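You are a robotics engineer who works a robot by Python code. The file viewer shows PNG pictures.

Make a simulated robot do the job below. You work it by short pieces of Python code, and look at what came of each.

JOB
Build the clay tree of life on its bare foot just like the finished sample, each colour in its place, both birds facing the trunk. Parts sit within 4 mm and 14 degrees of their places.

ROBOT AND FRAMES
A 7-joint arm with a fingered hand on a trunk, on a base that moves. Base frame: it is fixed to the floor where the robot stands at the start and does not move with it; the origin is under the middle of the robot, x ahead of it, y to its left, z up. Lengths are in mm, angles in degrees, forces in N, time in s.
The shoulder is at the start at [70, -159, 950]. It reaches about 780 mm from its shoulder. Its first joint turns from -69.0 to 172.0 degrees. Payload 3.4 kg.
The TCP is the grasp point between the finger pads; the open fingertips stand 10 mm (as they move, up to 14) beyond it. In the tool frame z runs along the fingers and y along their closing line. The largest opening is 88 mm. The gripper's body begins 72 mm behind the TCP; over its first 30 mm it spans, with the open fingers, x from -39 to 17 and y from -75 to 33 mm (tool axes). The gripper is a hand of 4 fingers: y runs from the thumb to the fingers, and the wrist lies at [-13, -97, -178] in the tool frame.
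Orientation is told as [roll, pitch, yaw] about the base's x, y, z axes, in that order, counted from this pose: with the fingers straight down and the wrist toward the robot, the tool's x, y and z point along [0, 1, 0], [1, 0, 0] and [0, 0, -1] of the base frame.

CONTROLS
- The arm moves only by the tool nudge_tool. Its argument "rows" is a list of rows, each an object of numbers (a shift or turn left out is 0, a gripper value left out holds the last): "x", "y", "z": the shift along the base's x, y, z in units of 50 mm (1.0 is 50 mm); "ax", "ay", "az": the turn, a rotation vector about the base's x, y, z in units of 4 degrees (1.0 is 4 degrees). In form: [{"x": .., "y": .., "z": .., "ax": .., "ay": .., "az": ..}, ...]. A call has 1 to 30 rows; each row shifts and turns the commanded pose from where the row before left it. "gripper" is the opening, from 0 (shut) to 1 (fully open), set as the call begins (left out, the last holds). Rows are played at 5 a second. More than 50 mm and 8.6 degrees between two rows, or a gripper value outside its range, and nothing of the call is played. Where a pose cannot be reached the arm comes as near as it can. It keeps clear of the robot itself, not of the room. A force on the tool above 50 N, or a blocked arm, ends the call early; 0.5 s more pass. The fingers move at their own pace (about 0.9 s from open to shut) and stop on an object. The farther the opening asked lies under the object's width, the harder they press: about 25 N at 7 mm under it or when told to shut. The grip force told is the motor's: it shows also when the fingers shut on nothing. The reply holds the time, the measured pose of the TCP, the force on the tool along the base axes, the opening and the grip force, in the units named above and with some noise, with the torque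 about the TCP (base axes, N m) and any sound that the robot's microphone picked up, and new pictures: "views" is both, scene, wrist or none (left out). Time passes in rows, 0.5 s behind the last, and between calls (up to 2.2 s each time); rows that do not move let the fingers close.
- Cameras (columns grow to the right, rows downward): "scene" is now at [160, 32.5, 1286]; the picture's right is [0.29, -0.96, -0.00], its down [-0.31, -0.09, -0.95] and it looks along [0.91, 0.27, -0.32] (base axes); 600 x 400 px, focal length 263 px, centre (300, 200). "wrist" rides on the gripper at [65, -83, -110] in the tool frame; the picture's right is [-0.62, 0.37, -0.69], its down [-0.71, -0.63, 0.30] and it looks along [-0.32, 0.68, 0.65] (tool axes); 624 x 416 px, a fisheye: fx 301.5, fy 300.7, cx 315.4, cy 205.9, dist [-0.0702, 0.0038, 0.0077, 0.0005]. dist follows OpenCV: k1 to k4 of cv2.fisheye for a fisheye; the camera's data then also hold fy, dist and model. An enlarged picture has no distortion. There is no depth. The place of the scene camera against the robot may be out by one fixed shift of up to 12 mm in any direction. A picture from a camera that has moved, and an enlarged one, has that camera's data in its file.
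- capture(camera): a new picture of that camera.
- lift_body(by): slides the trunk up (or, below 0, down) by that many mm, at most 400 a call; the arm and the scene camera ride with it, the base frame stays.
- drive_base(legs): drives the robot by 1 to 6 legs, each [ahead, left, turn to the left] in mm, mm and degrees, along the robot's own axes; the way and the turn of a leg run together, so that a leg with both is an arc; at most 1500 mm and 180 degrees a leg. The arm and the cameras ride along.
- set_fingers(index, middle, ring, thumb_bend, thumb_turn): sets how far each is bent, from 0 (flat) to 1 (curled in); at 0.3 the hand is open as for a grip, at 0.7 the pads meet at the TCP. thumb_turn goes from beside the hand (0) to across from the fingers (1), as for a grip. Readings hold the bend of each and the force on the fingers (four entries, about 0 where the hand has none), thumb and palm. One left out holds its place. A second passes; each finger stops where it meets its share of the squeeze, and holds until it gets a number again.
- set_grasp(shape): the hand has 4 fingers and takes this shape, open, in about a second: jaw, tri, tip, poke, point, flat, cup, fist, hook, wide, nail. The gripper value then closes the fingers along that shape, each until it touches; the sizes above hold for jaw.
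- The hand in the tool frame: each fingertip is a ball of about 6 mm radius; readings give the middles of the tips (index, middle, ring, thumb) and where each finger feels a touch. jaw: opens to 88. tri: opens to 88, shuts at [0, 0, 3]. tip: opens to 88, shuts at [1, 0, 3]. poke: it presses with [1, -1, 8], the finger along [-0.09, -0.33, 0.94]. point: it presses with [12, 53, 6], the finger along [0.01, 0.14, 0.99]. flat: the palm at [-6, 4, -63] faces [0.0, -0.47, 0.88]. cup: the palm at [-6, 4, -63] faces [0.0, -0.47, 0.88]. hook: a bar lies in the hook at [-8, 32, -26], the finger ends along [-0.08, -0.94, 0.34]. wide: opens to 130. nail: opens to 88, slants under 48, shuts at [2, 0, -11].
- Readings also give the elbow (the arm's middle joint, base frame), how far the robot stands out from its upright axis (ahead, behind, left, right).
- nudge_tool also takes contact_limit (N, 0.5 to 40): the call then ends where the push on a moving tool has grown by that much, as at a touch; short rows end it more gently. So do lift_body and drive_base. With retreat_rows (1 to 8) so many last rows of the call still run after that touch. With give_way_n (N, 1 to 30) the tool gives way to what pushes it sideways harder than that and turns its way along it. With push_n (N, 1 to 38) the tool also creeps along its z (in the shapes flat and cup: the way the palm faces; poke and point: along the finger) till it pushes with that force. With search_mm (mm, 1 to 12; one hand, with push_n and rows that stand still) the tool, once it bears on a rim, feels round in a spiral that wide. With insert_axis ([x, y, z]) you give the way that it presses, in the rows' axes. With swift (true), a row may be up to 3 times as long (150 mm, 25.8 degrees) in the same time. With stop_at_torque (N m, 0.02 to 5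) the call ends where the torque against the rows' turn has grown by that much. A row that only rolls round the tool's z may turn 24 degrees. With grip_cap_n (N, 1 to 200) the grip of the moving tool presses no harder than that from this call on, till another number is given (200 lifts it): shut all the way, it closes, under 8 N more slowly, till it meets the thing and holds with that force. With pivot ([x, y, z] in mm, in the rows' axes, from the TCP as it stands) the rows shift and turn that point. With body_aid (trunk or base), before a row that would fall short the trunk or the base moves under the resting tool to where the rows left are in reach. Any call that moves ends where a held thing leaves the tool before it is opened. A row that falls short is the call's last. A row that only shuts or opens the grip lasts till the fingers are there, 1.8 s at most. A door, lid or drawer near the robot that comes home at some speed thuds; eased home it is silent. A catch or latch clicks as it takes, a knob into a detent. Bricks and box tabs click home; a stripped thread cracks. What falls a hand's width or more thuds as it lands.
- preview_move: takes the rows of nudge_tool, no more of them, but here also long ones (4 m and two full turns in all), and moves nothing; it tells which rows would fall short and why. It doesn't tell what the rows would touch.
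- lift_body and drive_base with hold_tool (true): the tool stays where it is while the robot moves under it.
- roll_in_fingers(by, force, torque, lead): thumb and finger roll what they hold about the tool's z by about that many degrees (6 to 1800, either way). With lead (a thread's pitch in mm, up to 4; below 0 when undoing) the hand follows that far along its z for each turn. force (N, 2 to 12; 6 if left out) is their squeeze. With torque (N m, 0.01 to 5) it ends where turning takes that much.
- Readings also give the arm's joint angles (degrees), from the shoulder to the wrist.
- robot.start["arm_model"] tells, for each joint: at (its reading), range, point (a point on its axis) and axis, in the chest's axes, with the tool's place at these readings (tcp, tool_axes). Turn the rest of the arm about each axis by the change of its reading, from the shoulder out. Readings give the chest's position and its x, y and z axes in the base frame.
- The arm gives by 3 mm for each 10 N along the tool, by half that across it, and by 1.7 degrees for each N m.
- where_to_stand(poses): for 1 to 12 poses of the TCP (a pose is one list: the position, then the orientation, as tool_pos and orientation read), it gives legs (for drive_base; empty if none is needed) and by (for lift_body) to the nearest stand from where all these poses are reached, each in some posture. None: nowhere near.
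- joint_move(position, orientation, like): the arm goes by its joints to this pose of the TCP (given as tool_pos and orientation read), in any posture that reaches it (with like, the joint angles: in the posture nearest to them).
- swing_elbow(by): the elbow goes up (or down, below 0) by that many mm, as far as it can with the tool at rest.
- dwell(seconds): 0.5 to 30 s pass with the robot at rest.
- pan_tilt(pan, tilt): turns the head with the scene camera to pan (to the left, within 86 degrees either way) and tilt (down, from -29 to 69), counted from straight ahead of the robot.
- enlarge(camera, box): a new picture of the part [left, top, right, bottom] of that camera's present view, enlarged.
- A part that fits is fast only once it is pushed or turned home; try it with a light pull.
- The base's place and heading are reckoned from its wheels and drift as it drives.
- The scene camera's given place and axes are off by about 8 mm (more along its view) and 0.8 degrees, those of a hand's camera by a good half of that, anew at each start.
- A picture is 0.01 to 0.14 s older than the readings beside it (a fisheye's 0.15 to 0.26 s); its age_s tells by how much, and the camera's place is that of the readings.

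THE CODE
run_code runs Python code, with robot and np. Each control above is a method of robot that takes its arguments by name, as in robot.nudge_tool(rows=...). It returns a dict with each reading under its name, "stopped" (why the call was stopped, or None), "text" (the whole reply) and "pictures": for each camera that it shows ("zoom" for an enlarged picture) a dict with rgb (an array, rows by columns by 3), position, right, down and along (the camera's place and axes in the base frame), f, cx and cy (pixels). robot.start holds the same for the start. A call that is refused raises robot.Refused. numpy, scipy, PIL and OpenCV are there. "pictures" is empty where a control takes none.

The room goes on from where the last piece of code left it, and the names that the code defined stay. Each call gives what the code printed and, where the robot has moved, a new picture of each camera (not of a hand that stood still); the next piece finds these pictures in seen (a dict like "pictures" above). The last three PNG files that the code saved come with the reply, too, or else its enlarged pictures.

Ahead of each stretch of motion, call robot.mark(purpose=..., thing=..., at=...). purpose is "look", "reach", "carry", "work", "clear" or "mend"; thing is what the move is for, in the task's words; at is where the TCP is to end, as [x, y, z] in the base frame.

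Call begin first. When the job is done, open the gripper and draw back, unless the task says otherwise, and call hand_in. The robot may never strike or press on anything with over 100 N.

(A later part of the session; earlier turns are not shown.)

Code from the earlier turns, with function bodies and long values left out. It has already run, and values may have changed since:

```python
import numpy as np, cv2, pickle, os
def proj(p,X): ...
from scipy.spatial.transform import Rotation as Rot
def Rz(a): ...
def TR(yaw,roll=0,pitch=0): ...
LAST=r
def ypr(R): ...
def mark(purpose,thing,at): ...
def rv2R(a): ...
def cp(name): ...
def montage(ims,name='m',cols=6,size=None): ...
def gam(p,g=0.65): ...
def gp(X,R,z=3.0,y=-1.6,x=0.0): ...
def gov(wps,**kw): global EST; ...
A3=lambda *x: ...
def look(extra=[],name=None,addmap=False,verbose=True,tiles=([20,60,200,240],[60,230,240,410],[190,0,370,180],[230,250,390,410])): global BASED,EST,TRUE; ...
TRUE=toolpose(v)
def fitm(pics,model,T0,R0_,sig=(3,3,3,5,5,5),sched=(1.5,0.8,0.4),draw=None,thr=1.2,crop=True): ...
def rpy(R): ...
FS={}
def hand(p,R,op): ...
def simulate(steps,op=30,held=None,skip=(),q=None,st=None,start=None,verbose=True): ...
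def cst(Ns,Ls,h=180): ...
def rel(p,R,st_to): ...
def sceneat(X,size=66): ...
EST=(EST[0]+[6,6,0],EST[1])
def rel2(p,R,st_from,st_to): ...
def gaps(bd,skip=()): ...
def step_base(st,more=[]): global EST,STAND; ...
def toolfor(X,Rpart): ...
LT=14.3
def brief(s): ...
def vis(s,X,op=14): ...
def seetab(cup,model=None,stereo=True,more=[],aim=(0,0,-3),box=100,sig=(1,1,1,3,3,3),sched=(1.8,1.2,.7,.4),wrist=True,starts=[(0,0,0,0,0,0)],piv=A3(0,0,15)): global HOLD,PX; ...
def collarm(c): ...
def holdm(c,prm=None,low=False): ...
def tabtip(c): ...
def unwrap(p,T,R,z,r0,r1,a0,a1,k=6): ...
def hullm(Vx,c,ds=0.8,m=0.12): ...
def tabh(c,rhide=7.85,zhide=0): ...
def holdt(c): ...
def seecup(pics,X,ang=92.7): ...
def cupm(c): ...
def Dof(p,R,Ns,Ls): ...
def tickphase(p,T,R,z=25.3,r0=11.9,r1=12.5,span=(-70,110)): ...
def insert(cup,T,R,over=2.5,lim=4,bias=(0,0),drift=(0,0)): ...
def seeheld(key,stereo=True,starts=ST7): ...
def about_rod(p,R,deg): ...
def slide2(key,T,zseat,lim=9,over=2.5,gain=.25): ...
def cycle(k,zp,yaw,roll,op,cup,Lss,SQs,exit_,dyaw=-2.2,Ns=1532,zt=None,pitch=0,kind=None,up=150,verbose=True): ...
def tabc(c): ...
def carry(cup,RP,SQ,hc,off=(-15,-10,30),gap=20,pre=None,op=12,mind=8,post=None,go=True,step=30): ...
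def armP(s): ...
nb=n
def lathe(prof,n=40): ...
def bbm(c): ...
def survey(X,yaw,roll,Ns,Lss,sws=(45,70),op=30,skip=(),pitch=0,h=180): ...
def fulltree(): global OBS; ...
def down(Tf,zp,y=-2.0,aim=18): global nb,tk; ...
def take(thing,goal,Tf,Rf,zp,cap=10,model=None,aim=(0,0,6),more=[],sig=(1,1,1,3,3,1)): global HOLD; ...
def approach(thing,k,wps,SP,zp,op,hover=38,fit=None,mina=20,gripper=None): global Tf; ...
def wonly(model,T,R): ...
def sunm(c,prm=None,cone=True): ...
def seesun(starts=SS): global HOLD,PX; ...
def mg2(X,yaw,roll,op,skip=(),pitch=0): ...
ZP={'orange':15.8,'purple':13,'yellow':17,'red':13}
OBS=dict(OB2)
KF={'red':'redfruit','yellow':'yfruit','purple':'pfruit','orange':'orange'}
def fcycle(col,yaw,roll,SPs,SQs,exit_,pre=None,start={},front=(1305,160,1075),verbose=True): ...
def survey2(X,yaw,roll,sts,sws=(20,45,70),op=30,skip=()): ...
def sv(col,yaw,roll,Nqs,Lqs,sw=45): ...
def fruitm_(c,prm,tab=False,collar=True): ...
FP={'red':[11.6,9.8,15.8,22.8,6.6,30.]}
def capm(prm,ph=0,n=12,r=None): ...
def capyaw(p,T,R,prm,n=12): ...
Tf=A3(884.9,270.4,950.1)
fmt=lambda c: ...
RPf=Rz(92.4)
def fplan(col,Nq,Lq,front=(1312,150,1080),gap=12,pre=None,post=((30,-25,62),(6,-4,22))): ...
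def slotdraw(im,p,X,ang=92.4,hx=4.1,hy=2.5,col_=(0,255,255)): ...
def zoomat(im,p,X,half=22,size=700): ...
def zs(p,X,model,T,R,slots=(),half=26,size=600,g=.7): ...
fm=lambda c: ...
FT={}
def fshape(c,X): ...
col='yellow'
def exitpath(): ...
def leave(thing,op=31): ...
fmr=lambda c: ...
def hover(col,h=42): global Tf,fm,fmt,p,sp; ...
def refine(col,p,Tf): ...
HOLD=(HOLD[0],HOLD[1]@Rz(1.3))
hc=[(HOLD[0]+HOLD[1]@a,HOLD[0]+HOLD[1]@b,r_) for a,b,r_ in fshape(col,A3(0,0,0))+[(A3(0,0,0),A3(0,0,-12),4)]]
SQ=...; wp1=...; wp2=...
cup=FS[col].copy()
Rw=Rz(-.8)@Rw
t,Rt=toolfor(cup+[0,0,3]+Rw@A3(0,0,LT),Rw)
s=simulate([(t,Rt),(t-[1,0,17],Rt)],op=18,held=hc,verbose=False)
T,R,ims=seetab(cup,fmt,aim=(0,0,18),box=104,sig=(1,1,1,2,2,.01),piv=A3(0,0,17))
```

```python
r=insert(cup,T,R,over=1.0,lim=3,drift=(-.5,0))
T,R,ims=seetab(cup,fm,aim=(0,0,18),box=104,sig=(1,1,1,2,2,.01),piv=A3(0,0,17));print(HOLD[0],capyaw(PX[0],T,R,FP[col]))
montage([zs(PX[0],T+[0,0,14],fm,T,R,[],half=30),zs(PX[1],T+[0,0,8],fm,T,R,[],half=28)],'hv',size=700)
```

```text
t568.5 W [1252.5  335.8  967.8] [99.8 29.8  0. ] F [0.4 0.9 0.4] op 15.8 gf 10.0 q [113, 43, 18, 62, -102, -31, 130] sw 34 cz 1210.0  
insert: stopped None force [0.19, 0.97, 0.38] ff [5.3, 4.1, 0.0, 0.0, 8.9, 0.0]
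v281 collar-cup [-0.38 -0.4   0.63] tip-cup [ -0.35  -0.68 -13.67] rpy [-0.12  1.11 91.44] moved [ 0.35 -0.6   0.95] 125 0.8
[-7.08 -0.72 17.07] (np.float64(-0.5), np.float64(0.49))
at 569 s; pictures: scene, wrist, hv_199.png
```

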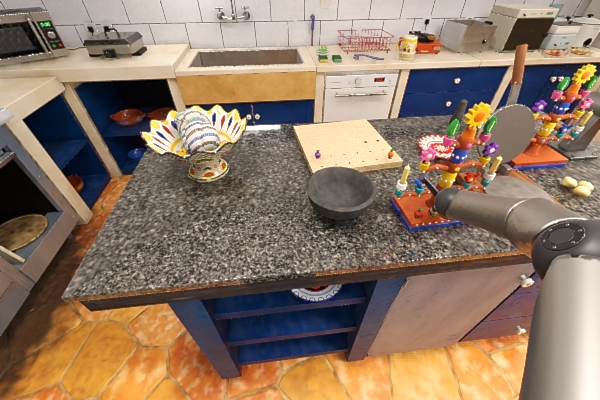

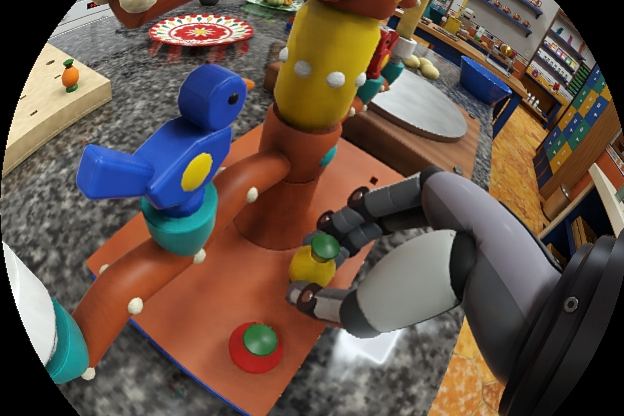

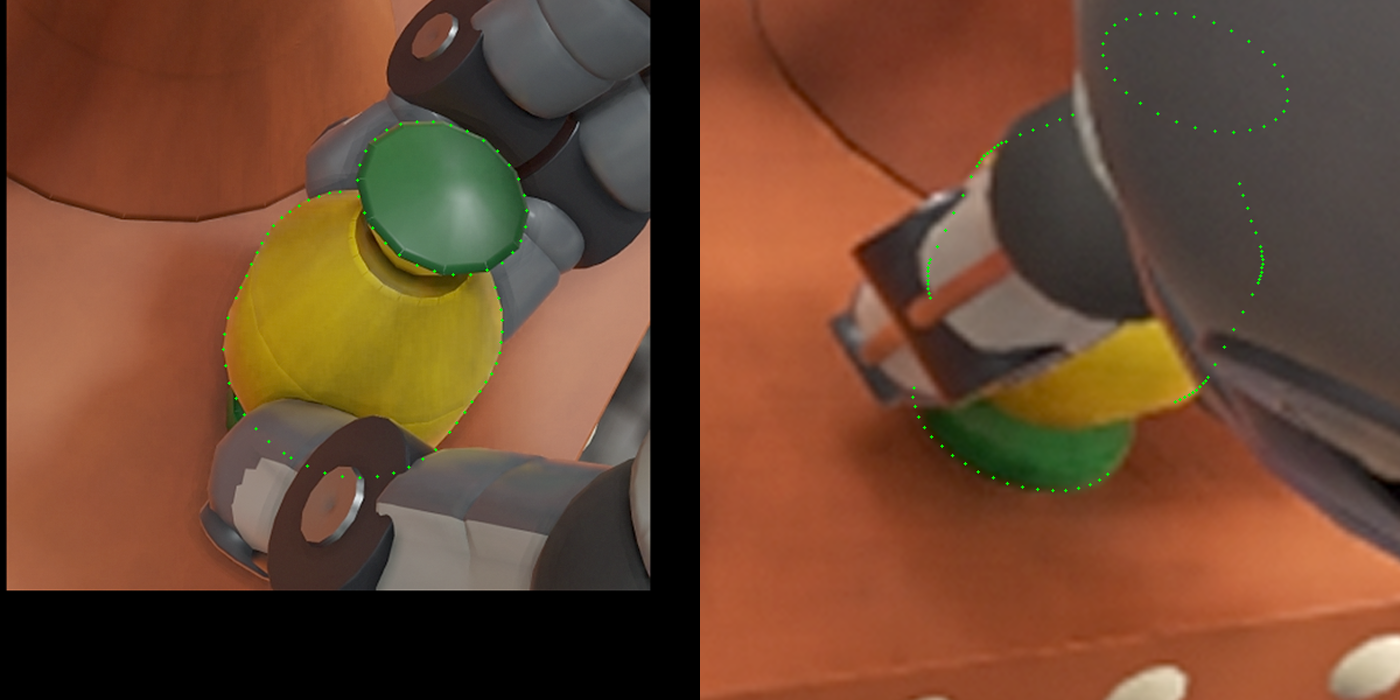

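```python
OBS['Fyellow']=fshape('yellow',FS['yellow'])
def exitpath(): 
    p0=EST[0].copy();a=-EST[1][:,2];a=np.r_[a[:2]/np.linalg.norm(a[:2]),0];return [(p0+a*10+[0,0,18],EST[1]),(p0+a*34+[0,0,52],EST[1])]
e=exitpath();s0=simulate([(EST[0],EST[1])]+e,op=31,verbose=False);print(s0['gaps'])
col='purple';k=KF[col];ZP[col]=13.6
for yaw,roll in ((123,22),(123,24),(118,24),(128,22)):
    R_=TR(yaw,roll,1);gs={}
    for dz in (0,10,20):
        for k_,x in gaps(hand(gp(FS[col]+[0,0,ZP[col]+dz],R_,y=0),R_,31)).items():
            if k_ not in gs or x[0]<gs[k_][0]: gs[k_]=x
    print(yaw,roll,sorted([(x[0],k_,x[1]) for k_,x in gs.items()]))
Rk=TR(125.2,23);tk=gp(FT[col]+[0,0,ZP[col]],Rk,y=-1)
for Ns,Ls in ((1532,16),(1560,16),(1580,16)):
    SP=cst(Ns,Ls);w=rel((930,65,1085),Rk,SP)
    wps=[(A3(1312,250,1055),TR(107,28)),(A3(1290,150,1075),TR(116,25)),w]
    s=simulate(wps+[('base',SP),(tk+[0,0,70],Rk),(tk,Rk)],op=31,skip=(k,),q=s0['q'],start=s0['start'],verbose=False);print(Ns,Ls,w[0].round(),brief(s),s['sw'],s['gaps'])
    Rp=TR(123,23,1);tpl=gp(FS[col]+[0,0,ZP[col]],Rp,y=-1)
    for Nq,Lq in ((1760,60),(1780,100),(1780,150)):
        SQ=cst(Nq,Lq);w2=rel2((1315,170,1080),Rp,SP,SQ)
        s2=simulate([(tk+[0,0,62],Rk),w2,('base',SQ),(tpl+[60,-70,80],Rp),(tpl+[14,-2,45],Rp),(tpl+[0,0,24],Rp),(tpl,Rp)],op=20,q=s['q'],st=s['st'],start=s['start'],skip=(k,),verbose=False)
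        print('      SQ',Nq,Lq,w2[0].round(),brief(s2),vis(s2,FS[col]+[0,0,-8],18))
```

```text
{'rod': (19, 'index1'), 'stub': (8, 'index1'), 'teal': (19, 'index2'), 'Fyellow': (4, 'index1'), 'floor': (5, 'middle1'), 'Fred': (7, 'thumb1'), 'ARM-bluebird': (37, 'cam'), 'ARM-holder2': (18, 'cam'), 'ARM-yellow': (16, 'cam'), 'ARM-pinkfl': (21, 'cam')}
123 22 [(3, 'floor', 'middle1'), (9, 'teal', 'index3'), (20, 'stub', 'index1'), (21, 'redbird', 'index3'), (23, 'Fyellow', 'thumb1'), (29, 'ARM-yellow', 'cam'), (34, 'ARM-pinkfl', 'cam'), (40, 'ARM-bbead', 'cam'), (44, 'ARM-bluebird', 'cam'), (44, 'ARM-pink', 'cam')]
123 24 [(3, 'floor', 'middle1'), (9, 'teal', 'index3'), (20, 'stub', 'index1'), (22, 'redbird', 'index3'), (23, 'Fyellow', 'thumb1'), (33, 'ARM-yellow', 'cam'), (38, 'ARM-pinkfl', 'cam'), (41, 'ARM-bbead', 'cam')]
118 24 [(3, 'floor', 'middle1'), (11, 'teal', 'index3'), (20, 'stub', 'thumb1'), (21, 'Fyellow', 'thumb1'), (25, 'redbird', 'index3'), (26, 'ARM-yellow', 'cam'), (31, 'ARM-pinkfl', 'cam'), (37, 'ARM-bbead', 'cam'), (41, 'ARM-pink', 'cam'), (43, 'ARM-bluebird', 'cam'), (44, 'ARM-ybead', 'cam')]
128 22 [(3, 'floor', 'middle1'), (7, 'teal', 'index3'), (19, 'redbird', 'index3'), (19, 'stub', 'index1'), (25, 'Fyellow', 'thumb1'), (36, 'ARM-yellow', 'cam'), (41, 'ARM-pinkfl', 'cam'), (44, 'ARM-bbead', 'cam')]
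1532 16 [1214.   60. 1085.] mm (26, 1) D 514 head 342 arm [] [(5, 'floor', 'middle1')] sw 34 q [108, 19, 29, 64, -98, -37, 123] [45, 42, 39, 39, 37, 34] {'floor': (5, 'middle1')}
      SQ 1760 60 [1087.  126. 1080.] mm (8, 1) D 512 head 341 arm [(30, 'yellow', 'cam')] [(3, 'floor', 'middle1'), (10, 'teal', 'index3')] sw 39 q [123, 56, 13, 69, -86, -19, 84] [(0, 'thumb1'), (5, 'thumb2')]
      SQ 1780 100 [1067.   86. 1080.] mm (16, 1) D 512 head 336 arm [(30, 'yellow', 'cam')] [(3, 'floor', 'middle1'), (10, 'teal', 'index3')] sw 36 q [122, 50, 13, 72, -93, -20, 97] [(0, 'thumb1'), (5, 'thumb2')]
      SQ 1780 150 [1067.   36. 1080.] mm (18, 1) D 512 head 324 arm [(30, 'yellow', 'cam')] [(3, 'floor', 'middle1'), (10, 'teal', 'index3')] sw 36 q [125, 46, 12, 81, -108, -23, 117] [(0, 'thumb1'), (3, 'thumb2')]
1560 16 [1186.   60. 1085.] mm (26, 1) D 542 head 344 arm [] [(5, 'floor', 'middle1')] sw 36 q [102, 16, 33, 50, -90, -38, 111] [45, 42, 40, 40, 39, 36] {'floor': (5, 'middle1')}
      SQ 1760 60 [1115.  126. 1080.] mm (8, 1) D 540 head 341 arm [(30, 'yellow', 'cam')] [(3, 'floor', 'middle1'), (10, 'teal', 'index3')] sw 39 q [123, 56, 13, 69, -85, -19, 84] [(0, 'thumb1'), (5, 'thumb2')]
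      SQ 1780 100 [1095.   86. 1080.] mm (16, 1) D 540 head 335 arm [(30, 'yellow', 'cam')] [(3, 'floor', 'middle1'), (10, 'teal', 'index3')] sw 36 q [122, 50, 12, 72, -93, -20, 97] [(0, 'thumb1'), (5, 'thumb2')]
      SQ 1780 150 [1095.   36. 1080.] mm (18, 1) D 540 head 322 arm [(30, 'yellow', 'cam')] [(3, 'floor', 'middle1'), (10, 'teal', 'index3')] sw 35 q [125, 46, 11, 81, -108, -23, 118] [(0, 'thumb1'), (3, 'thumb2')]
1580 16 [1166.   59. 1085.] mm (26, 1) D 562 head 344 arm [] [(5, 'floor', 'middle1')] sw 39 q [95, 12, 37, 36, -83, -39, 100] [45, 42, 41, 41, 41, 39] {'floor': (5, 'middle1')}
      SQ 1760 60 [1135.  126. 1080.] mm (8, 1) D 560 head 341 arm [(30, 'yellow', 'cam')] [(3, 'floor', 'middle1'), (10, 'teal', 'index3')] sw 39 q [123, 55, 12, 69, -85, -19, 84] [(0, 'thumb1'), (5, 'thumb2')]
      SQ 1780 100 [1115.   86. 1080.] mm (16, 1) D 560 head 335 arm [(30, 'yellow', 'cam')] [(3, 'floor', 'middle1'), (10, 'teal', 'index3')] sw 36 q [122, 50, 12, 72, -93, -19, 97] [(0, 'thumb1'), (5, 'thumb2')]
      SQ 1780 150 [1115.   36. 1080.] mm (18, 1) D 560 head 321 arm [(30, 'yellow', 'cam')] [(3, 'floor', 'middle1'), (10, 'teal', 'index3')] sw 34 q [125, 45, 10, 81, -108, -23, 118] [(0, 'thumb1'), (3, 'thumb2')]
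at 569 s; pictures: none, as the robot has not moved
```

```python
def checkf(c_):
    n=look([(FS[c_]+[0,0,15],110)],verbose=False);pics=[cp(n+'_0'),sceneat(FS[c_]+[0,0,15],44)]
    f_=lambda c:fruitm_(c,FP[c_]);T_,R_,i_=fitm(pics,f_,FS[c_],RPf,sig=(1,1,1,2,2,.01),sched=(1.5,1,.6,.4),thr=.5);print(c_,(T_-FS[c_]).round(2),rpy(R_),i_['inl'])
    assert np.linalg.norm(T_-FS[c_])<2.5
    return [zs(q,T_+[0,0,14],f_,T_,R_,half=28,size=450) for q in pics]
Rk=TR(120,23.5);tk=gp(FT[col]+[0,0,ZP[col]],Rk,y=-1)
SP=cst(1560,30);w=rel((930,65,1085),Rk,SP)
e=leave('yellow fruit');gov(e,step=14,blend=8,hold=1);ims=checkf('yellow')
wps=[(A3(1312,250,1055),TR(107,28)),(A3(1285,140,1075),TR(114,25)),w]
s=simulate(wps+[('base',SP),(tk+[0,0,70],Rk),(tk,Rk)],op=31,skip=(k,),verbose=False);print(w[0].round(),brief(s),s['gaps'])
assert min([x[0] for k_,x in s['gaps'].items() if k_!='floor']+[99])>=15
mark('reach','purple fruit',tk);gov(wps,step=30,rstep=7,blend=30);step_base(SP)
montage(ims+hover('purple',42),'hov',cols=4,size=450)
```

```text
t569.7 W [1250.6  335.3  967.5] [99.8 29.8  0.1] F [0.2 0.2 0.2] op 30.6 gf 0.1 q [113, 43, 18, 62, -102, -31, 130] sw 33 cz 1210.0  
   tips [[8.8, 21.6, 3.9], [-6.6, 21.0, 2.2], [-21.0, -5.8, -48.9], [-0.4, -22.0, 2.0]] ff [0.1, 0.1, 0.0, 0.0, 0.0, 0.0] tq [0.04, -0.02, 0.0]
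t571.3 W [1285.3  342.3 1019. ] [99.8 29.8  0. ] F [ 0.6 -0.1 -0.3] op 31.5 gf 0.1 q [129, 50, 13, 76, -107, -36, 128] sw 41 cz 1208.7  
yellow [-0.45 -0.01  0.43] [-0.07 -0.15 92.4 ] 0.98
[1186.   46. 1085.] mm (26, 1) D 544 head 342 arm [] [(5, 'floor', 'middle1')] sw 36 q [101, 13, 33, 49, -91, -42, 118] {'floor': (5, 'middle1')}
t574.3 W [1187.8   44.2 1082. ] [119.9  23.4   0.1] F [-0.5 -0.8  0.1] op 31.5 gf 0.0 q [121, 19, 33, 67, -87, -50, 115] sw 38 cz 1209.2  
t576.6 W [ 931.5   61.5 1082. ] [119.9  23.4   0.1] F [ 0.2  0.6 -0.4] op 31.5 gf 0.1 q [121, 19, 33, 67, -87, -50, 115] sw 38 cz 1208.3  
base [1630.1 -127.  -179.8] wanted [1629.9 -128.6  180. ] [728.0, 260.0, 265.0, 310.0]
rebased [0. 2.] base [1631.6 -125.3 -179.8]
v285 n 2731 tool [ 932.93   63.01 1087.12] [120.01  23.47   0.17] true-read [0.  0.  5.1]
mm (35, 2) D 545 head 345 arm [] [(5, 'floor', 'middle1')] sw 35 q [101, 12, 32, 49, -90, -42, 117]
t578.2 W [ 905.7   57.5 1002.9] [119.9  23.5   0. ] F [-0.1 -0.1 -0.1] op 31.5 gf 0.0 q [107, 13, 31, 52, -86, -44, 115] sw 34 cz 1209.3  
rebased [0.  1.8] base [1630.1 -124.  -179.7]
v286 n 2021 tool [ 904.26   58.45 1009.04] [120.01  23.44   0.22] true-read [-0.  -0.   6.1]
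[ 0.69  0.15 42.28]
[-0.41 -0.03 -0.13] [ 0.22 -0.14 94.6 ] 0.87 (np.float64(-0.25), np.float64(0.59))
at 578 s; pictures: scene, wrist, hov_200.png
```

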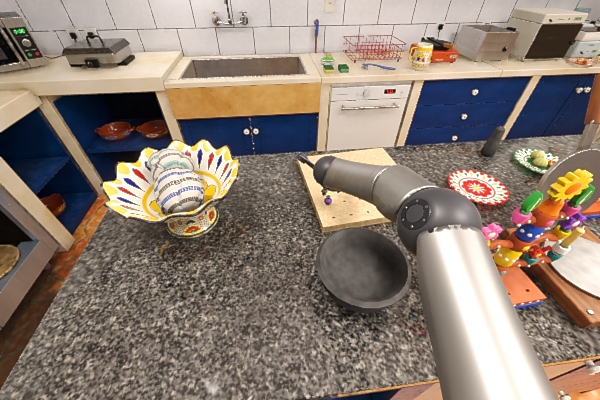

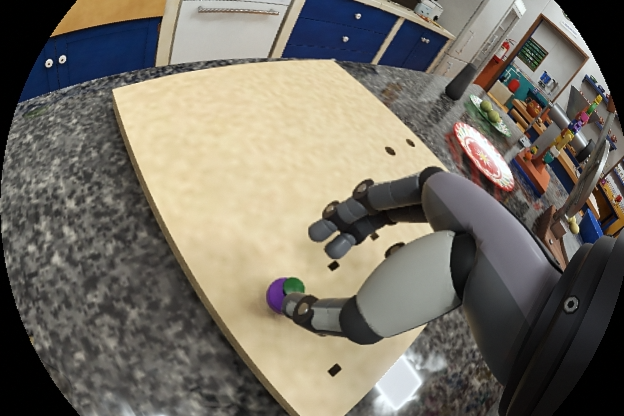

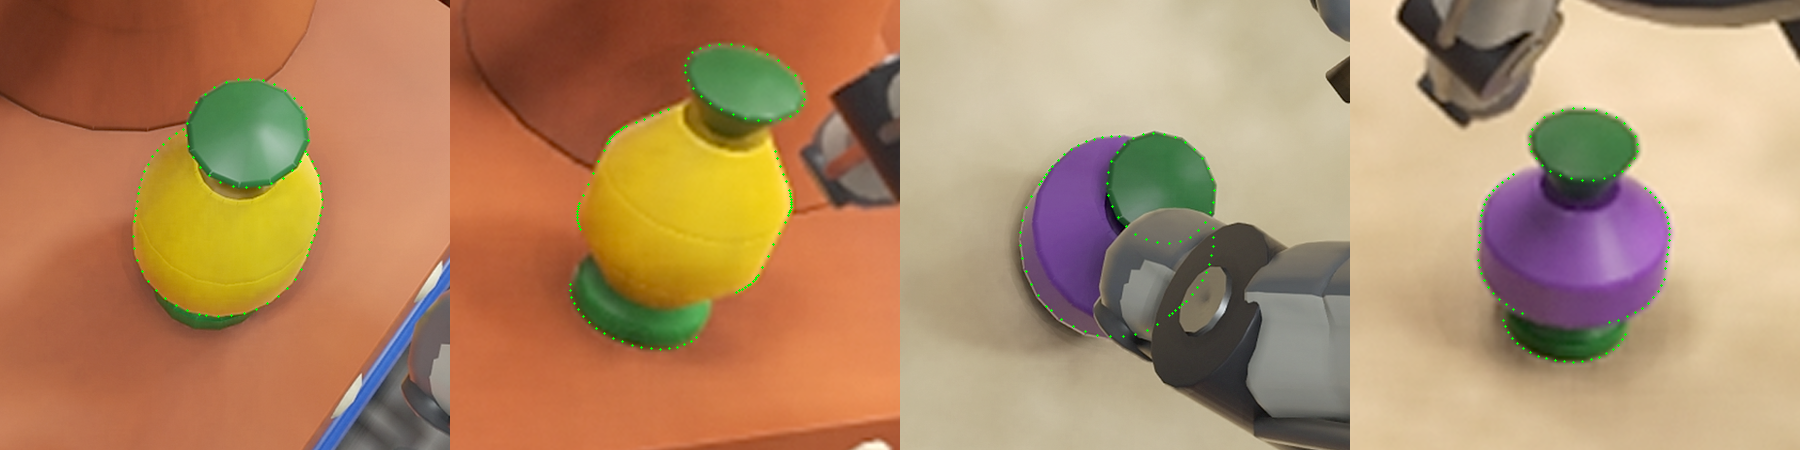

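```python
im=down(Tf,ZP[col],y=-1.0)
p=cp(nb+'_0');Tg=refine(col,p,Tf);print(capyaw(p,Tg,Rz(94.6),FP[col]),TRUE[1].T@(Tg+[0,0,ZP[col]]-TRUE[0]))
montage([zs(p,Tg+[0,0,16],fm,Tg,Rz(94.6),half=32,size=700)],'dn',size=700)
```

```text
t580.5 W [903.9  58.6 961.3] [120.2  23.8  -0.2] F [ 0.3  0.  -0.1] op 31.5 gf 0.1 q [101, 12, 32, 49, -91, -41, 119] sw 34 cz 1211.4  
v288 n 1329 tool [903.91  57.48 966.89] [119.99  23.7    0.02] true-read [ 0.  -1.2  5.6]
[ 0.75 -0.8   0.27] None [0.0, 0.0, 0.1, 0.0, 0.0, 0.0] part in tool [0.12 0.07 3.35]
[ 0.2  -0.17 -0.  ] [ 0.06  0.   94.6 ] [11.79  9.74 16.02 22.81  6.69 29.69] {'n': 80, 'inl': 0.89}
(np.float64(0.75), np.float64(0.81)) [ 0.03 -0.18  3.31]
at 581 s; pictures: scene, wrist, dn_201.png
```

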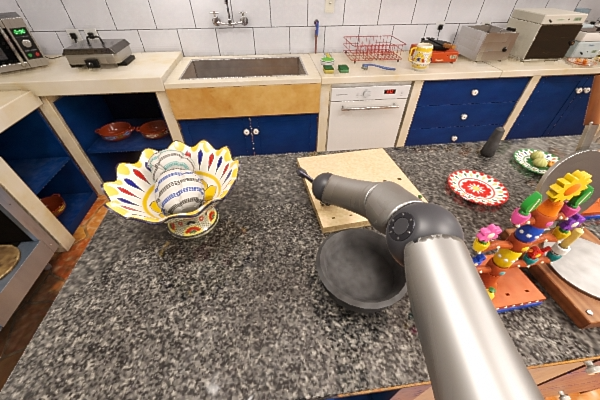

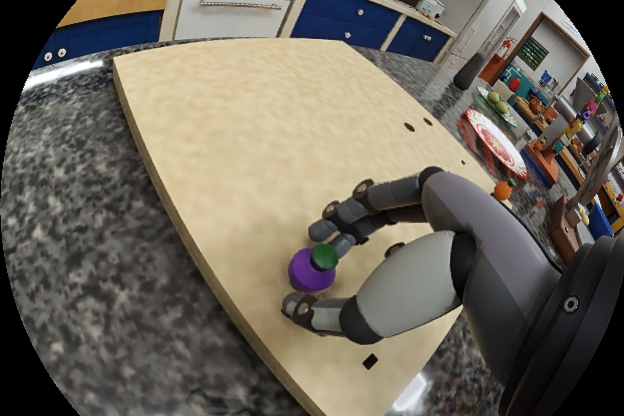

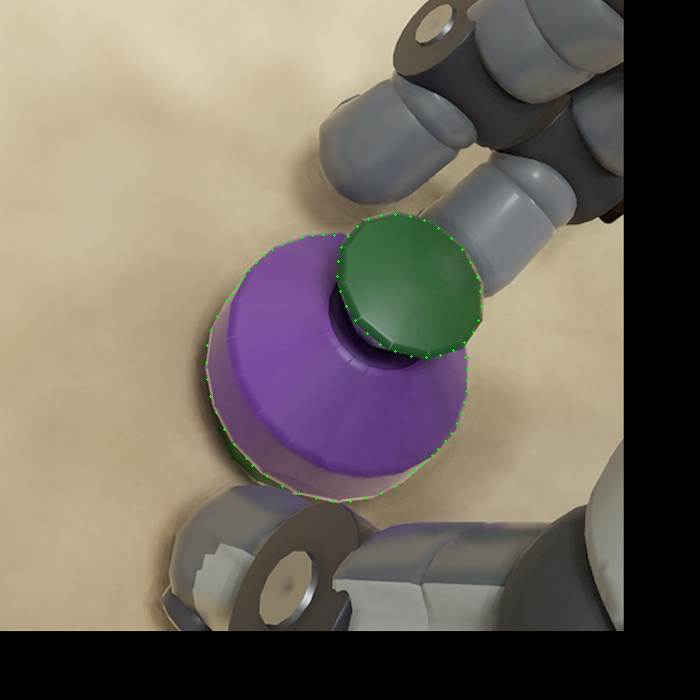

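```python
tpl=gp(FS[col]+[0,0,ZP[col]],TR(118,23.5),y=-1)
T,R,ims=take('purple fruit',tpl,Tg,Rz(94.6),ZP[col],cap=10,model=fmt,aim=(0,0,15),sig=(1,1,1,3,3,.01))
print(capyaw(PX[0],T,R,FP[col]),HOLD[0])
montage([zs(PX[0],T+[0,0,14],fmt,T,R,half=30),zs(PX[1],T+[0,0,6],fmt,T,R,half=32)],'tk',size=700)
OBS.pop('pfruit',None)
hc=[(HOLD[0]+HOLD[1]@a,HOLD[0]+HOLD[1]@b,r_) for a,b,r_ in fshape(col,A3(0,0,0))+[(A3(0,0,0),A3(0,0,-12),4)]]
for Nq,Lq in ((1800,60),(1820,100),(1830,120)):
    fplan('purple',Nq,Lq,front=(1305,165,1080),gap=10,pre=[(A3(935,70,1058),EST[1])],post=((56,-70,54),(20,-3,22)))
```

```text
t582.0 W [903.8  58.8 961.5] [120.2  23.8  -0.2] F [0.2 0.1 0.2] op 16.0 gf 10.6 q [101, 12, 32, 49, -91, -41, 119] sw 34 cz 1211.4  
   tips [[7.6, 13.1, 4.1], [-7.7, 13.8, 3.2], [-20.3, -6.3, -50.2], [-1.8, -15.4, 1.6]] ff [6.2, 3.4, 0.0, 0.1, 9.6, 0.0] tq [0.02, 0.02, 0.0]
t584.0 W [ 903.8   58.4 1022.7] [120.2  23.8  -0.2] F [-0.2  0.4 -0.5] op 16.0 gf 10.3 q [109, 13, 32, 54, -87, -45, 114] sw 35 cz 1211.4  
v289 collar-cup [ 0.63  1.02 60.69] tip-cup [ 0.14  0.96 46.4 ] rpy [ 2.    0.08 94.66] moved [0.38 0.24 0.65] 172 0.81
[6.1, 3.4, 0.0, 0.1, 9.4, 0.1]
(np.float64(8.5), np.float64(0.9)) [-5.59 -0.16 14.99]
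purple 1800 60 [117.8  21.9   0.7] [1064.  137. 1080.] mm (23, 1) D 529 head 336 arm [(25, 'pinkfl', 'cam')] [(13, 'teal', 'index3'), (19, 'stub', 'held0')] sw 40 q [115, 50, 22, 57, -79, -27, 81] [35, 39, 39, 44, 42, 40] [(4, 'thumb1'), (9, 'thumb2')] 
     {'teal': (13, 'index3'), 'stub': (19, 'held0'), 'redbird': (22, 'index3'), 'ARM-pinkfl': (25, 'cam'), 'ARM-yellow': (27, 'cam'), 'ARM-bbead': (35, 'cam'), 'ARM-pink': (36, 'cam')} 
    final mm (56, 1) D 532 head 346 arm [(20, 'yellow', 'cam')] [(3, 'floor', 'middle1'), (12, 'teal', 'index3')] sw 37 q [111, 49, 22, 56, -79, -24, 83]
purple 1820 100 [117.8  21.9   0.7] [1044.   97. 1080.] mm (28, 1) D 526 head 329 arm [(25, 'pinkfl', 'cam')] [(13, 'teal', 'index3'), (19, 'stub', 'held0')] sw 38 q [115, 45, 22, 59, -83, -29, 90] [35, 36, 36, 41, 40, 38] [(5, 'thumb1'), (9, 'thumb2')] 
     {'teal': (13, 'index3'), 'stub': (19, 'held0'), 'redbird': (22, 'index3'), 'ARM-pinkfl': (25, 'cam'), 'ARM-yellow': (27, 'cam'), 'ARM-bbead': (35, 'cam'), 'ARM-pink': (36, 'cam')} 
    final mm (57, 1) D 529 head 346 arm [(20, 'yellow', 'cam')] [(3, 'floor', 'middle1'), (12, 'teal', 'index3')] sw 36 q [111, 44, 22, 57, -83, -26, 92]
purple 1830 120 [117.8  21.9   0.7] [1034.   77. 1080.] mm (30, 1) D 526 head 324 arm [(25, 'pinkfl', 'cam')] [(13, 'teal', 'index3'), (19, 'stub', 'held0')] sw 37 q [114, 42, 23, 59, -84, -30, 94] [35, 35, 35, 40, 39, 37] [(5, 'thumb1'), (9, 'thumb2')] 
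     {'teal': (13, 'index3'), 'stub': (19, 'held0'), 'redbird': (22, 'index3'), 'ARM-pinkfl': (25, 'cam'), 'ARM-yellow': (27, 'cam'), 'ARM-bbead': (35, 'cam'), 'ARM-pink': (36, 'cam')} 
    final mm (57, 1) D 529 head 346 arm [(20, 'yellow', 'cam')] [(3, 'floor', 'middle1'), (12, 'teal', 'index3')] sw 35 q [110, 41, 23, 58, -85, -27, 96]
at 584 s; pictures: scene, wrist, tk_202.png
```

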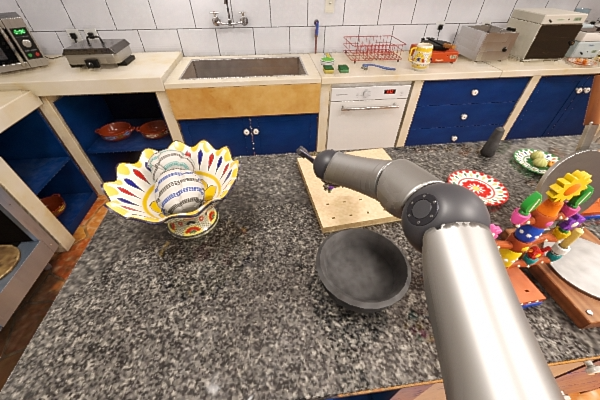

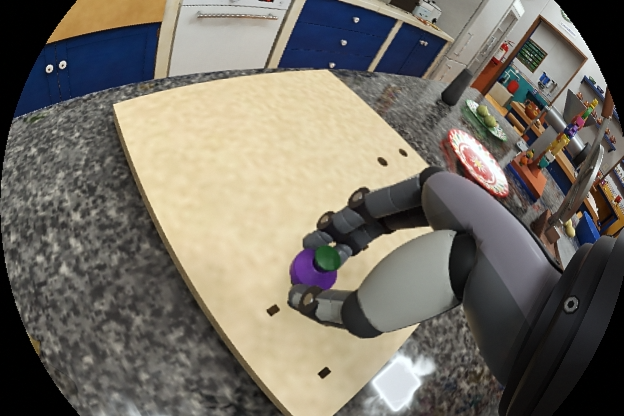

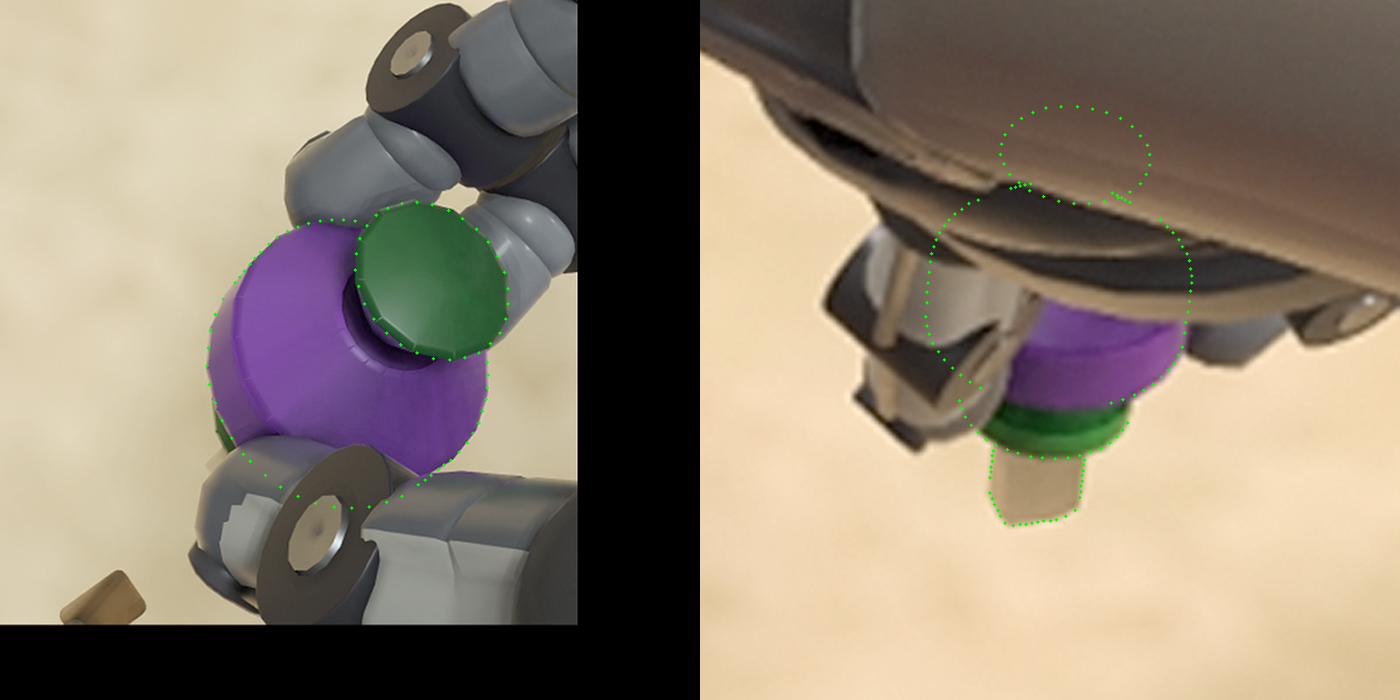

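```python
def capview(p,T,R,prm,ph=None,res=0.035,half=9):
    us=np.arange(-half,half,res);U,Vv=np.meshgrid(us,-us);P=np.c_[U.ravel(),Vv.ravel(),np.full(U.size,prm[5])];uv=proj(p,P@R.T+T)-.5
    im=cv2.remap(gam(p,.5),uv[:,0].reshape(U.shape).astype(np.float32),uv[:,1].reshape(U.shape).astype(np.float32),cv2.INTER_CUBIC);n=len(us)
    for a in range(0,360,30):
        d=np.array([np.cos(np.radians(a+(ph or 0))),-np.sin(np.radians(a+(ph or 0)))]);cv2.line(im,tuple((n/2+d*7.1/res).astype(int)),tuple((n/2+d*8.5/res).astype(int)),(255,0,0),1)
    return im
def polyfit_(pics,T,R,prm,phs=range(-12,13,3)):
    out=[]
    for ph in phs:
        m=lambda c:capm(prm,0,r=prm[4]+.12);T_,R_,i_=fitm(pics,m,T,R@Rz(ph),sig=(.5,.5,.5,.3,.3,6),sched=(.4,.25,.15),thr=.3)
        out.append((round(i_['n']*i_['inl']),round(float(np.degrees(Rot.from_matrix(R.T@R_).as_rotvec()[2])),1)))
    return out
print(polyfit_([p],Tg,Rz(94.6),FP[col]));print(polyfit_([PX[0]],T,R,FP[col]))
for y0 in (-6,0,8):
    T_,R_,i_=fitm([PX[1]],tabc,T,R@Rz(y0),sig=(1,1,1,.5,.5,8),sched=(.8,.5,.3),thr=.3);print(y0,rpy(R_),i_['n'],i_['inl'])
montage([capview(p,Tg,Rz(94.6),FP[col]),capview(PX[0],T,R,FP[col]),capview(PX[0],T,R,FP[col],8)],'cv')
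```

```text
[(43, -4.0), (46, -0.4), (45, 0.3), (45, 0.4), (46, 0.6), (46, 0.7), (45, 0.8), (47, 4.6), (43, 10.5)]
[(34, -9.7), (42, -0.4), (45, 1.7), (45, 2.4), (45, 2.4), (45, 2.4), (45, 2.3), (45, 2.4), (44, 4.3)]
-6 [ 2.3   0.46 97.39] 67 1.0
0 [ 2.23  0.53 98.03] 68 0.99
8 [  2.12   0.48 100.66] 67 1.0
at 584 s; pictures: cv_203.png
```

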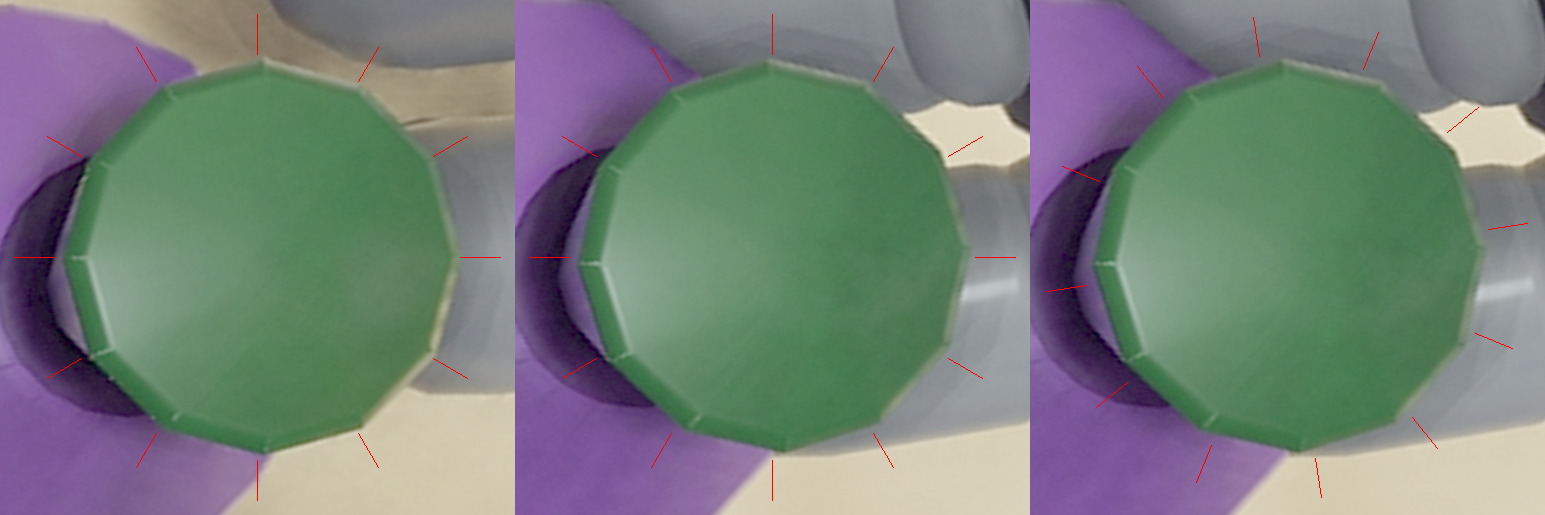

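```python
HOLD=(HOLD[0],HOLD[1]@Rz(1.5))
wp1,SQ,wp2=fplan('purple',1800,55,front=(1305,160,1080),gap=10,pre=[(A3(935,70,1058),EST[1])],post=((58,-70,54),(20,-3,22)))
mark('carry','purple fruit',wp2[-1][0]-[0,0,LT+10])
gov(wp1,step=30,blend=25);step_base(SQ)
wp2[-1]=(wp2[-1][0]+[1.5,0,0],wp2[-1][1])
s=simulate(wp2,op=18,held=hc,verbose=False);print(brief(s));assert min([x[0] for x in s['gaps'].values()])>=9
gov(wp2,step=20,blend=15,hold=2)
cup=FS[col].copy();T,R,ims=seetab(cup,fmt,aim=(0,0,15),box=104,sig=(1,1,1,2,2,.01),piv=A3(0,0,14))
print(polyfit_([PX[0]],T,R,FP[col],(-3,0,3)),HOLD[0],LAST['finger forces'])
montage([zs(PX[0],T+[0,0,12],fmt,T,R,[cup],half=32),zs(PX[1],T+[0,0,-3],fmt,T,R,[cup],half=32)],'hv',size=700)
```

```text
purple 1800 55 [116.3  21.9   0.7] [1064.  137. 1080.] mm (23, 1) D 531 head 335 arm [(23, 'pinkfl', 'cam')] [(13, 'teal', 'index3'), (19, 'stub', 'held0')] sw 39 q [115, 49, 22, 56, -79, -28, 82] [35, 38, 38, 43, 41, 39] [(4, 'thumb1'), (9, 'thumb2')] 
     {'teal': (13, 'index3'), 'stub': (19, 'held0'), 'ARM-pinkfl': (23, 'cam'), 'redbird': (23, 'index3'), 'ARM-yellow': (25, 'cam'), 'ARM-pink': (34, 'cam'), 'ARM-bbead': (34, 'cam'), 'ARM-rod': (44, 'cam')} 
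    final mm (57, 1) D 535 head 346 arm [(18, 'yellow', 'cam')] [(3, 'floor', 'middle1'), (12, 'teal', 'index3')] sw 37 q [110, 48, 22, 55, -78, -25, 84]
t586.0 W [1066.   138.  1077.3] [116.7  21.8   0.3] F [ 0.7  0.2 -0.5] op 16.0 gf 10.1 q [146, 35, 17, 106, -102, -50, 133] sw 39 cz 1208.6  
t588.1 W [1309.2  165.1 1077.1] [115.9  21.7   0.3] F [ 0.  -0.3  0. ] op 16.0 gf 9.4 q [146, 35, 17, 106, -102, -50, 133] sw 39 cz 1208.3  
base [1872.2 -101.2 -180.6] wanted [1869.9 -103.6  180. ] [588.0, 250.0, 265.0, 390.0]
rebased [0.1 4.4] base [1869.1 -103.7 -180.6]
v291 n 4172 tool [1305.96  162.14 1080.54] [115.85  21.63   0.47] true-read [ 0.  -0.   3.4]
mm (23, 1) D 530 head 338 arm [(24, 'pinkfl', 'cam')] [(15, 'teal', 'index3'), (20, 'stub', 'held0')] sw 40 q [115, 49, 22, 57, -79, -28, 82]
t591.7 W [1245.6  394.7  990.5] [116.5  21.9   0.6] F [-0.2 -0.1 -0.3] op 16.0 gf 9.2 q [115, 48, 21, 56, -78, -27, 82] sw 39 cz 1208.8  
rebased [0.  1.8] base [1870.9 -104.4 -180.5]
v292 collar-cup [-0.46 -2.68 25.24] tip-cup [-0.73 -2.87 10.94] rpy [ 1.1   0.71 92.54] moved [-0.3  -0.24  0.05] 197 0.77
[(47, 1.1), (47, 1.2), (48, 1.2)] [-5.22 -0.23 15.09] [5.9, 3.5, 0.1, 0.0, 9.2, 0.0]
at 592 s; pictures: scene, wrist, hv_204.png
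```

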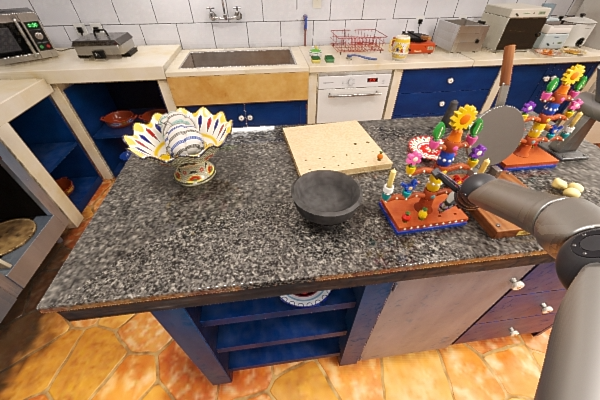

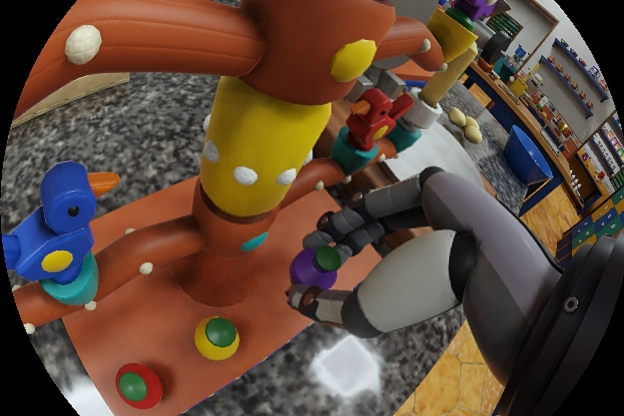

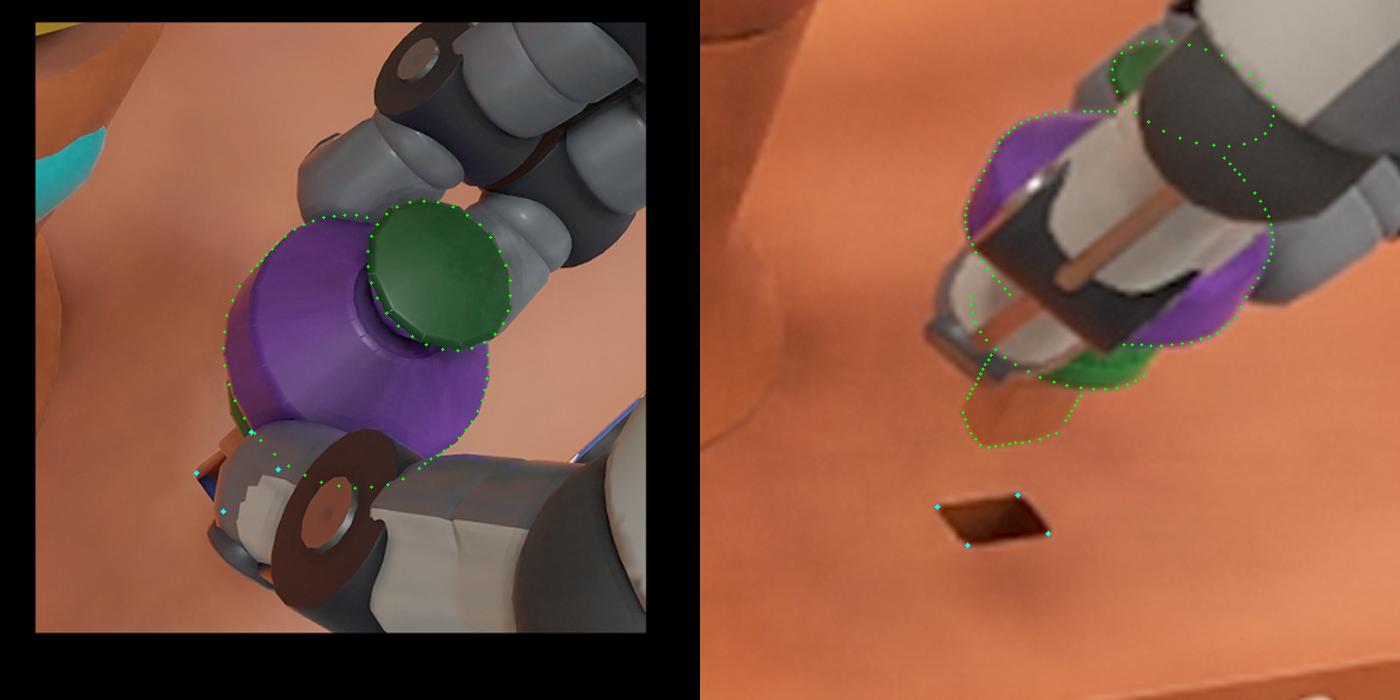

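```python
Rw=Rz(-.5)@R
t,Rt=toolfor(cup+[0,0,3]+Rw@A3(0,0,LT),Rw)
gov([(t,Rt)],step=5,blend=0,hold=2)
T,R,ims=seetab(cup,fmt,aim=(0,0,15),box=104,sig=(1,1,1,2,2,.01),piv=A3(0,0,14));print(HOLD[0])
montage([zs(PX[0],T+[0,0,12],fmt,T,R,[cup],half=32),zs(PX[1],T+[0,0,-3],fmt,T,R,[cup],half=28)],'hv',size=700)
```

```text
t592.8 W [1247.6  397.5  983.1] [116.   21.9   0.7] F [-0.1  0.2 -0.2] op 16.0 gf 9.5 q [114, 48, 21, 56, -78, -26, 83] sw 38 cz 1208.8  
v294 collar-cup [-0.09  1.01 17.43] tip-cup [-0.33  0.82  3.13] rpy [ 0.98  0.69 92.  ] moved [-0.02  0.45 -0.65] 192 0.81
[-5.63  0.19 15.62]
at 593 s; pictures: scene, wrist, hv_205.png
```

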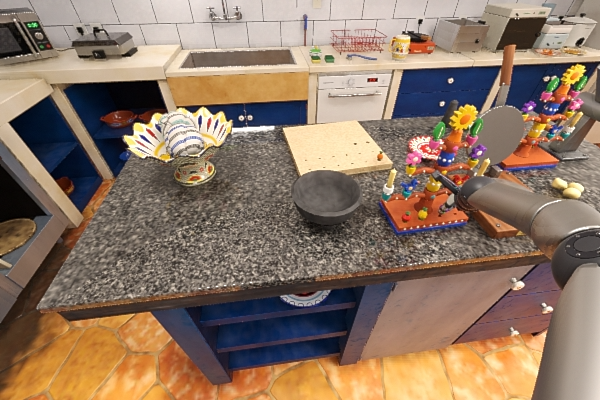

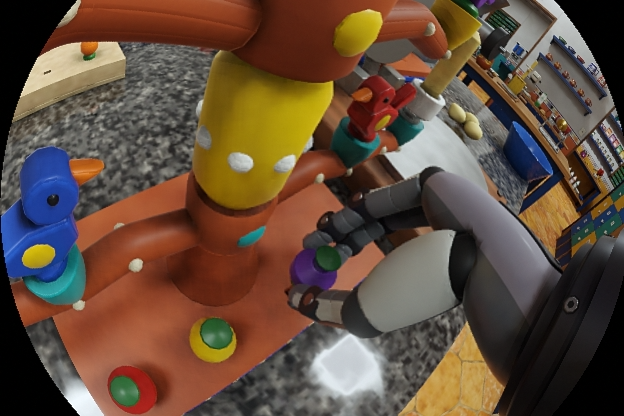

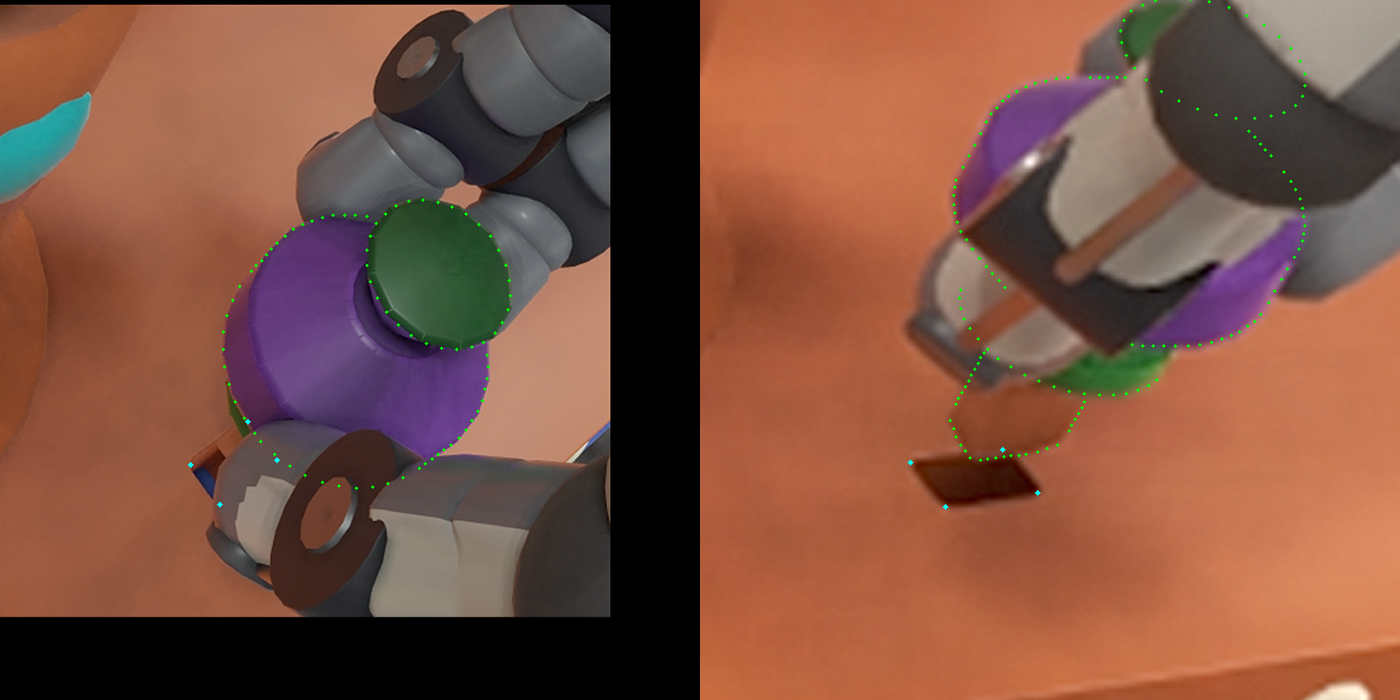

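```python
r=insert(cup,T,R,over=1.2,lim=3)
T,R,ims=seetab(cup,fm,aim=(0,0,15),box=104,sig=(1,1,1,2,2,.01),piv=A3(0,0,14));print(HOLD[0])
montage([zs(PX[0],T+[0,0,12],fm,T,R,[],half=30),zs(PX[1],T+[0,0,8],fm,T,R,[],half=28)],'hv',size=700)
```

```text
t595.0 W [1247.9  396.3  964.9] [116.   21.9   0.6] F [-1.9  0.5  1.7] op 16.0 gf 10.3 q [111, 47, 20, 55, -78, -24, 84] sw 36 cz 1208.8 STOP stopped in row 8: the force on the tool changed by as much as was aske 
insert: stopped stopped in row 8: the force on the tool changed by as much as was asked; the commanded pose now lies on the row's line, as far along as the tool got force [-1.99, 0.04, 1.67] ff [6.5, 3.6, 0.1, 0.0, 9.1, 0.0]
v296 collar-cup [0.36 0.19 0.13] tip-cup [  0.     0.04 -14.16] rpy [ 1.46  0.54 92.02] moved [-0.48  0.05  0.47] 159 0.79
[-5.07  0.43 15.33]
at 595 s; pictures: scene, wrist, hv_206.png
```

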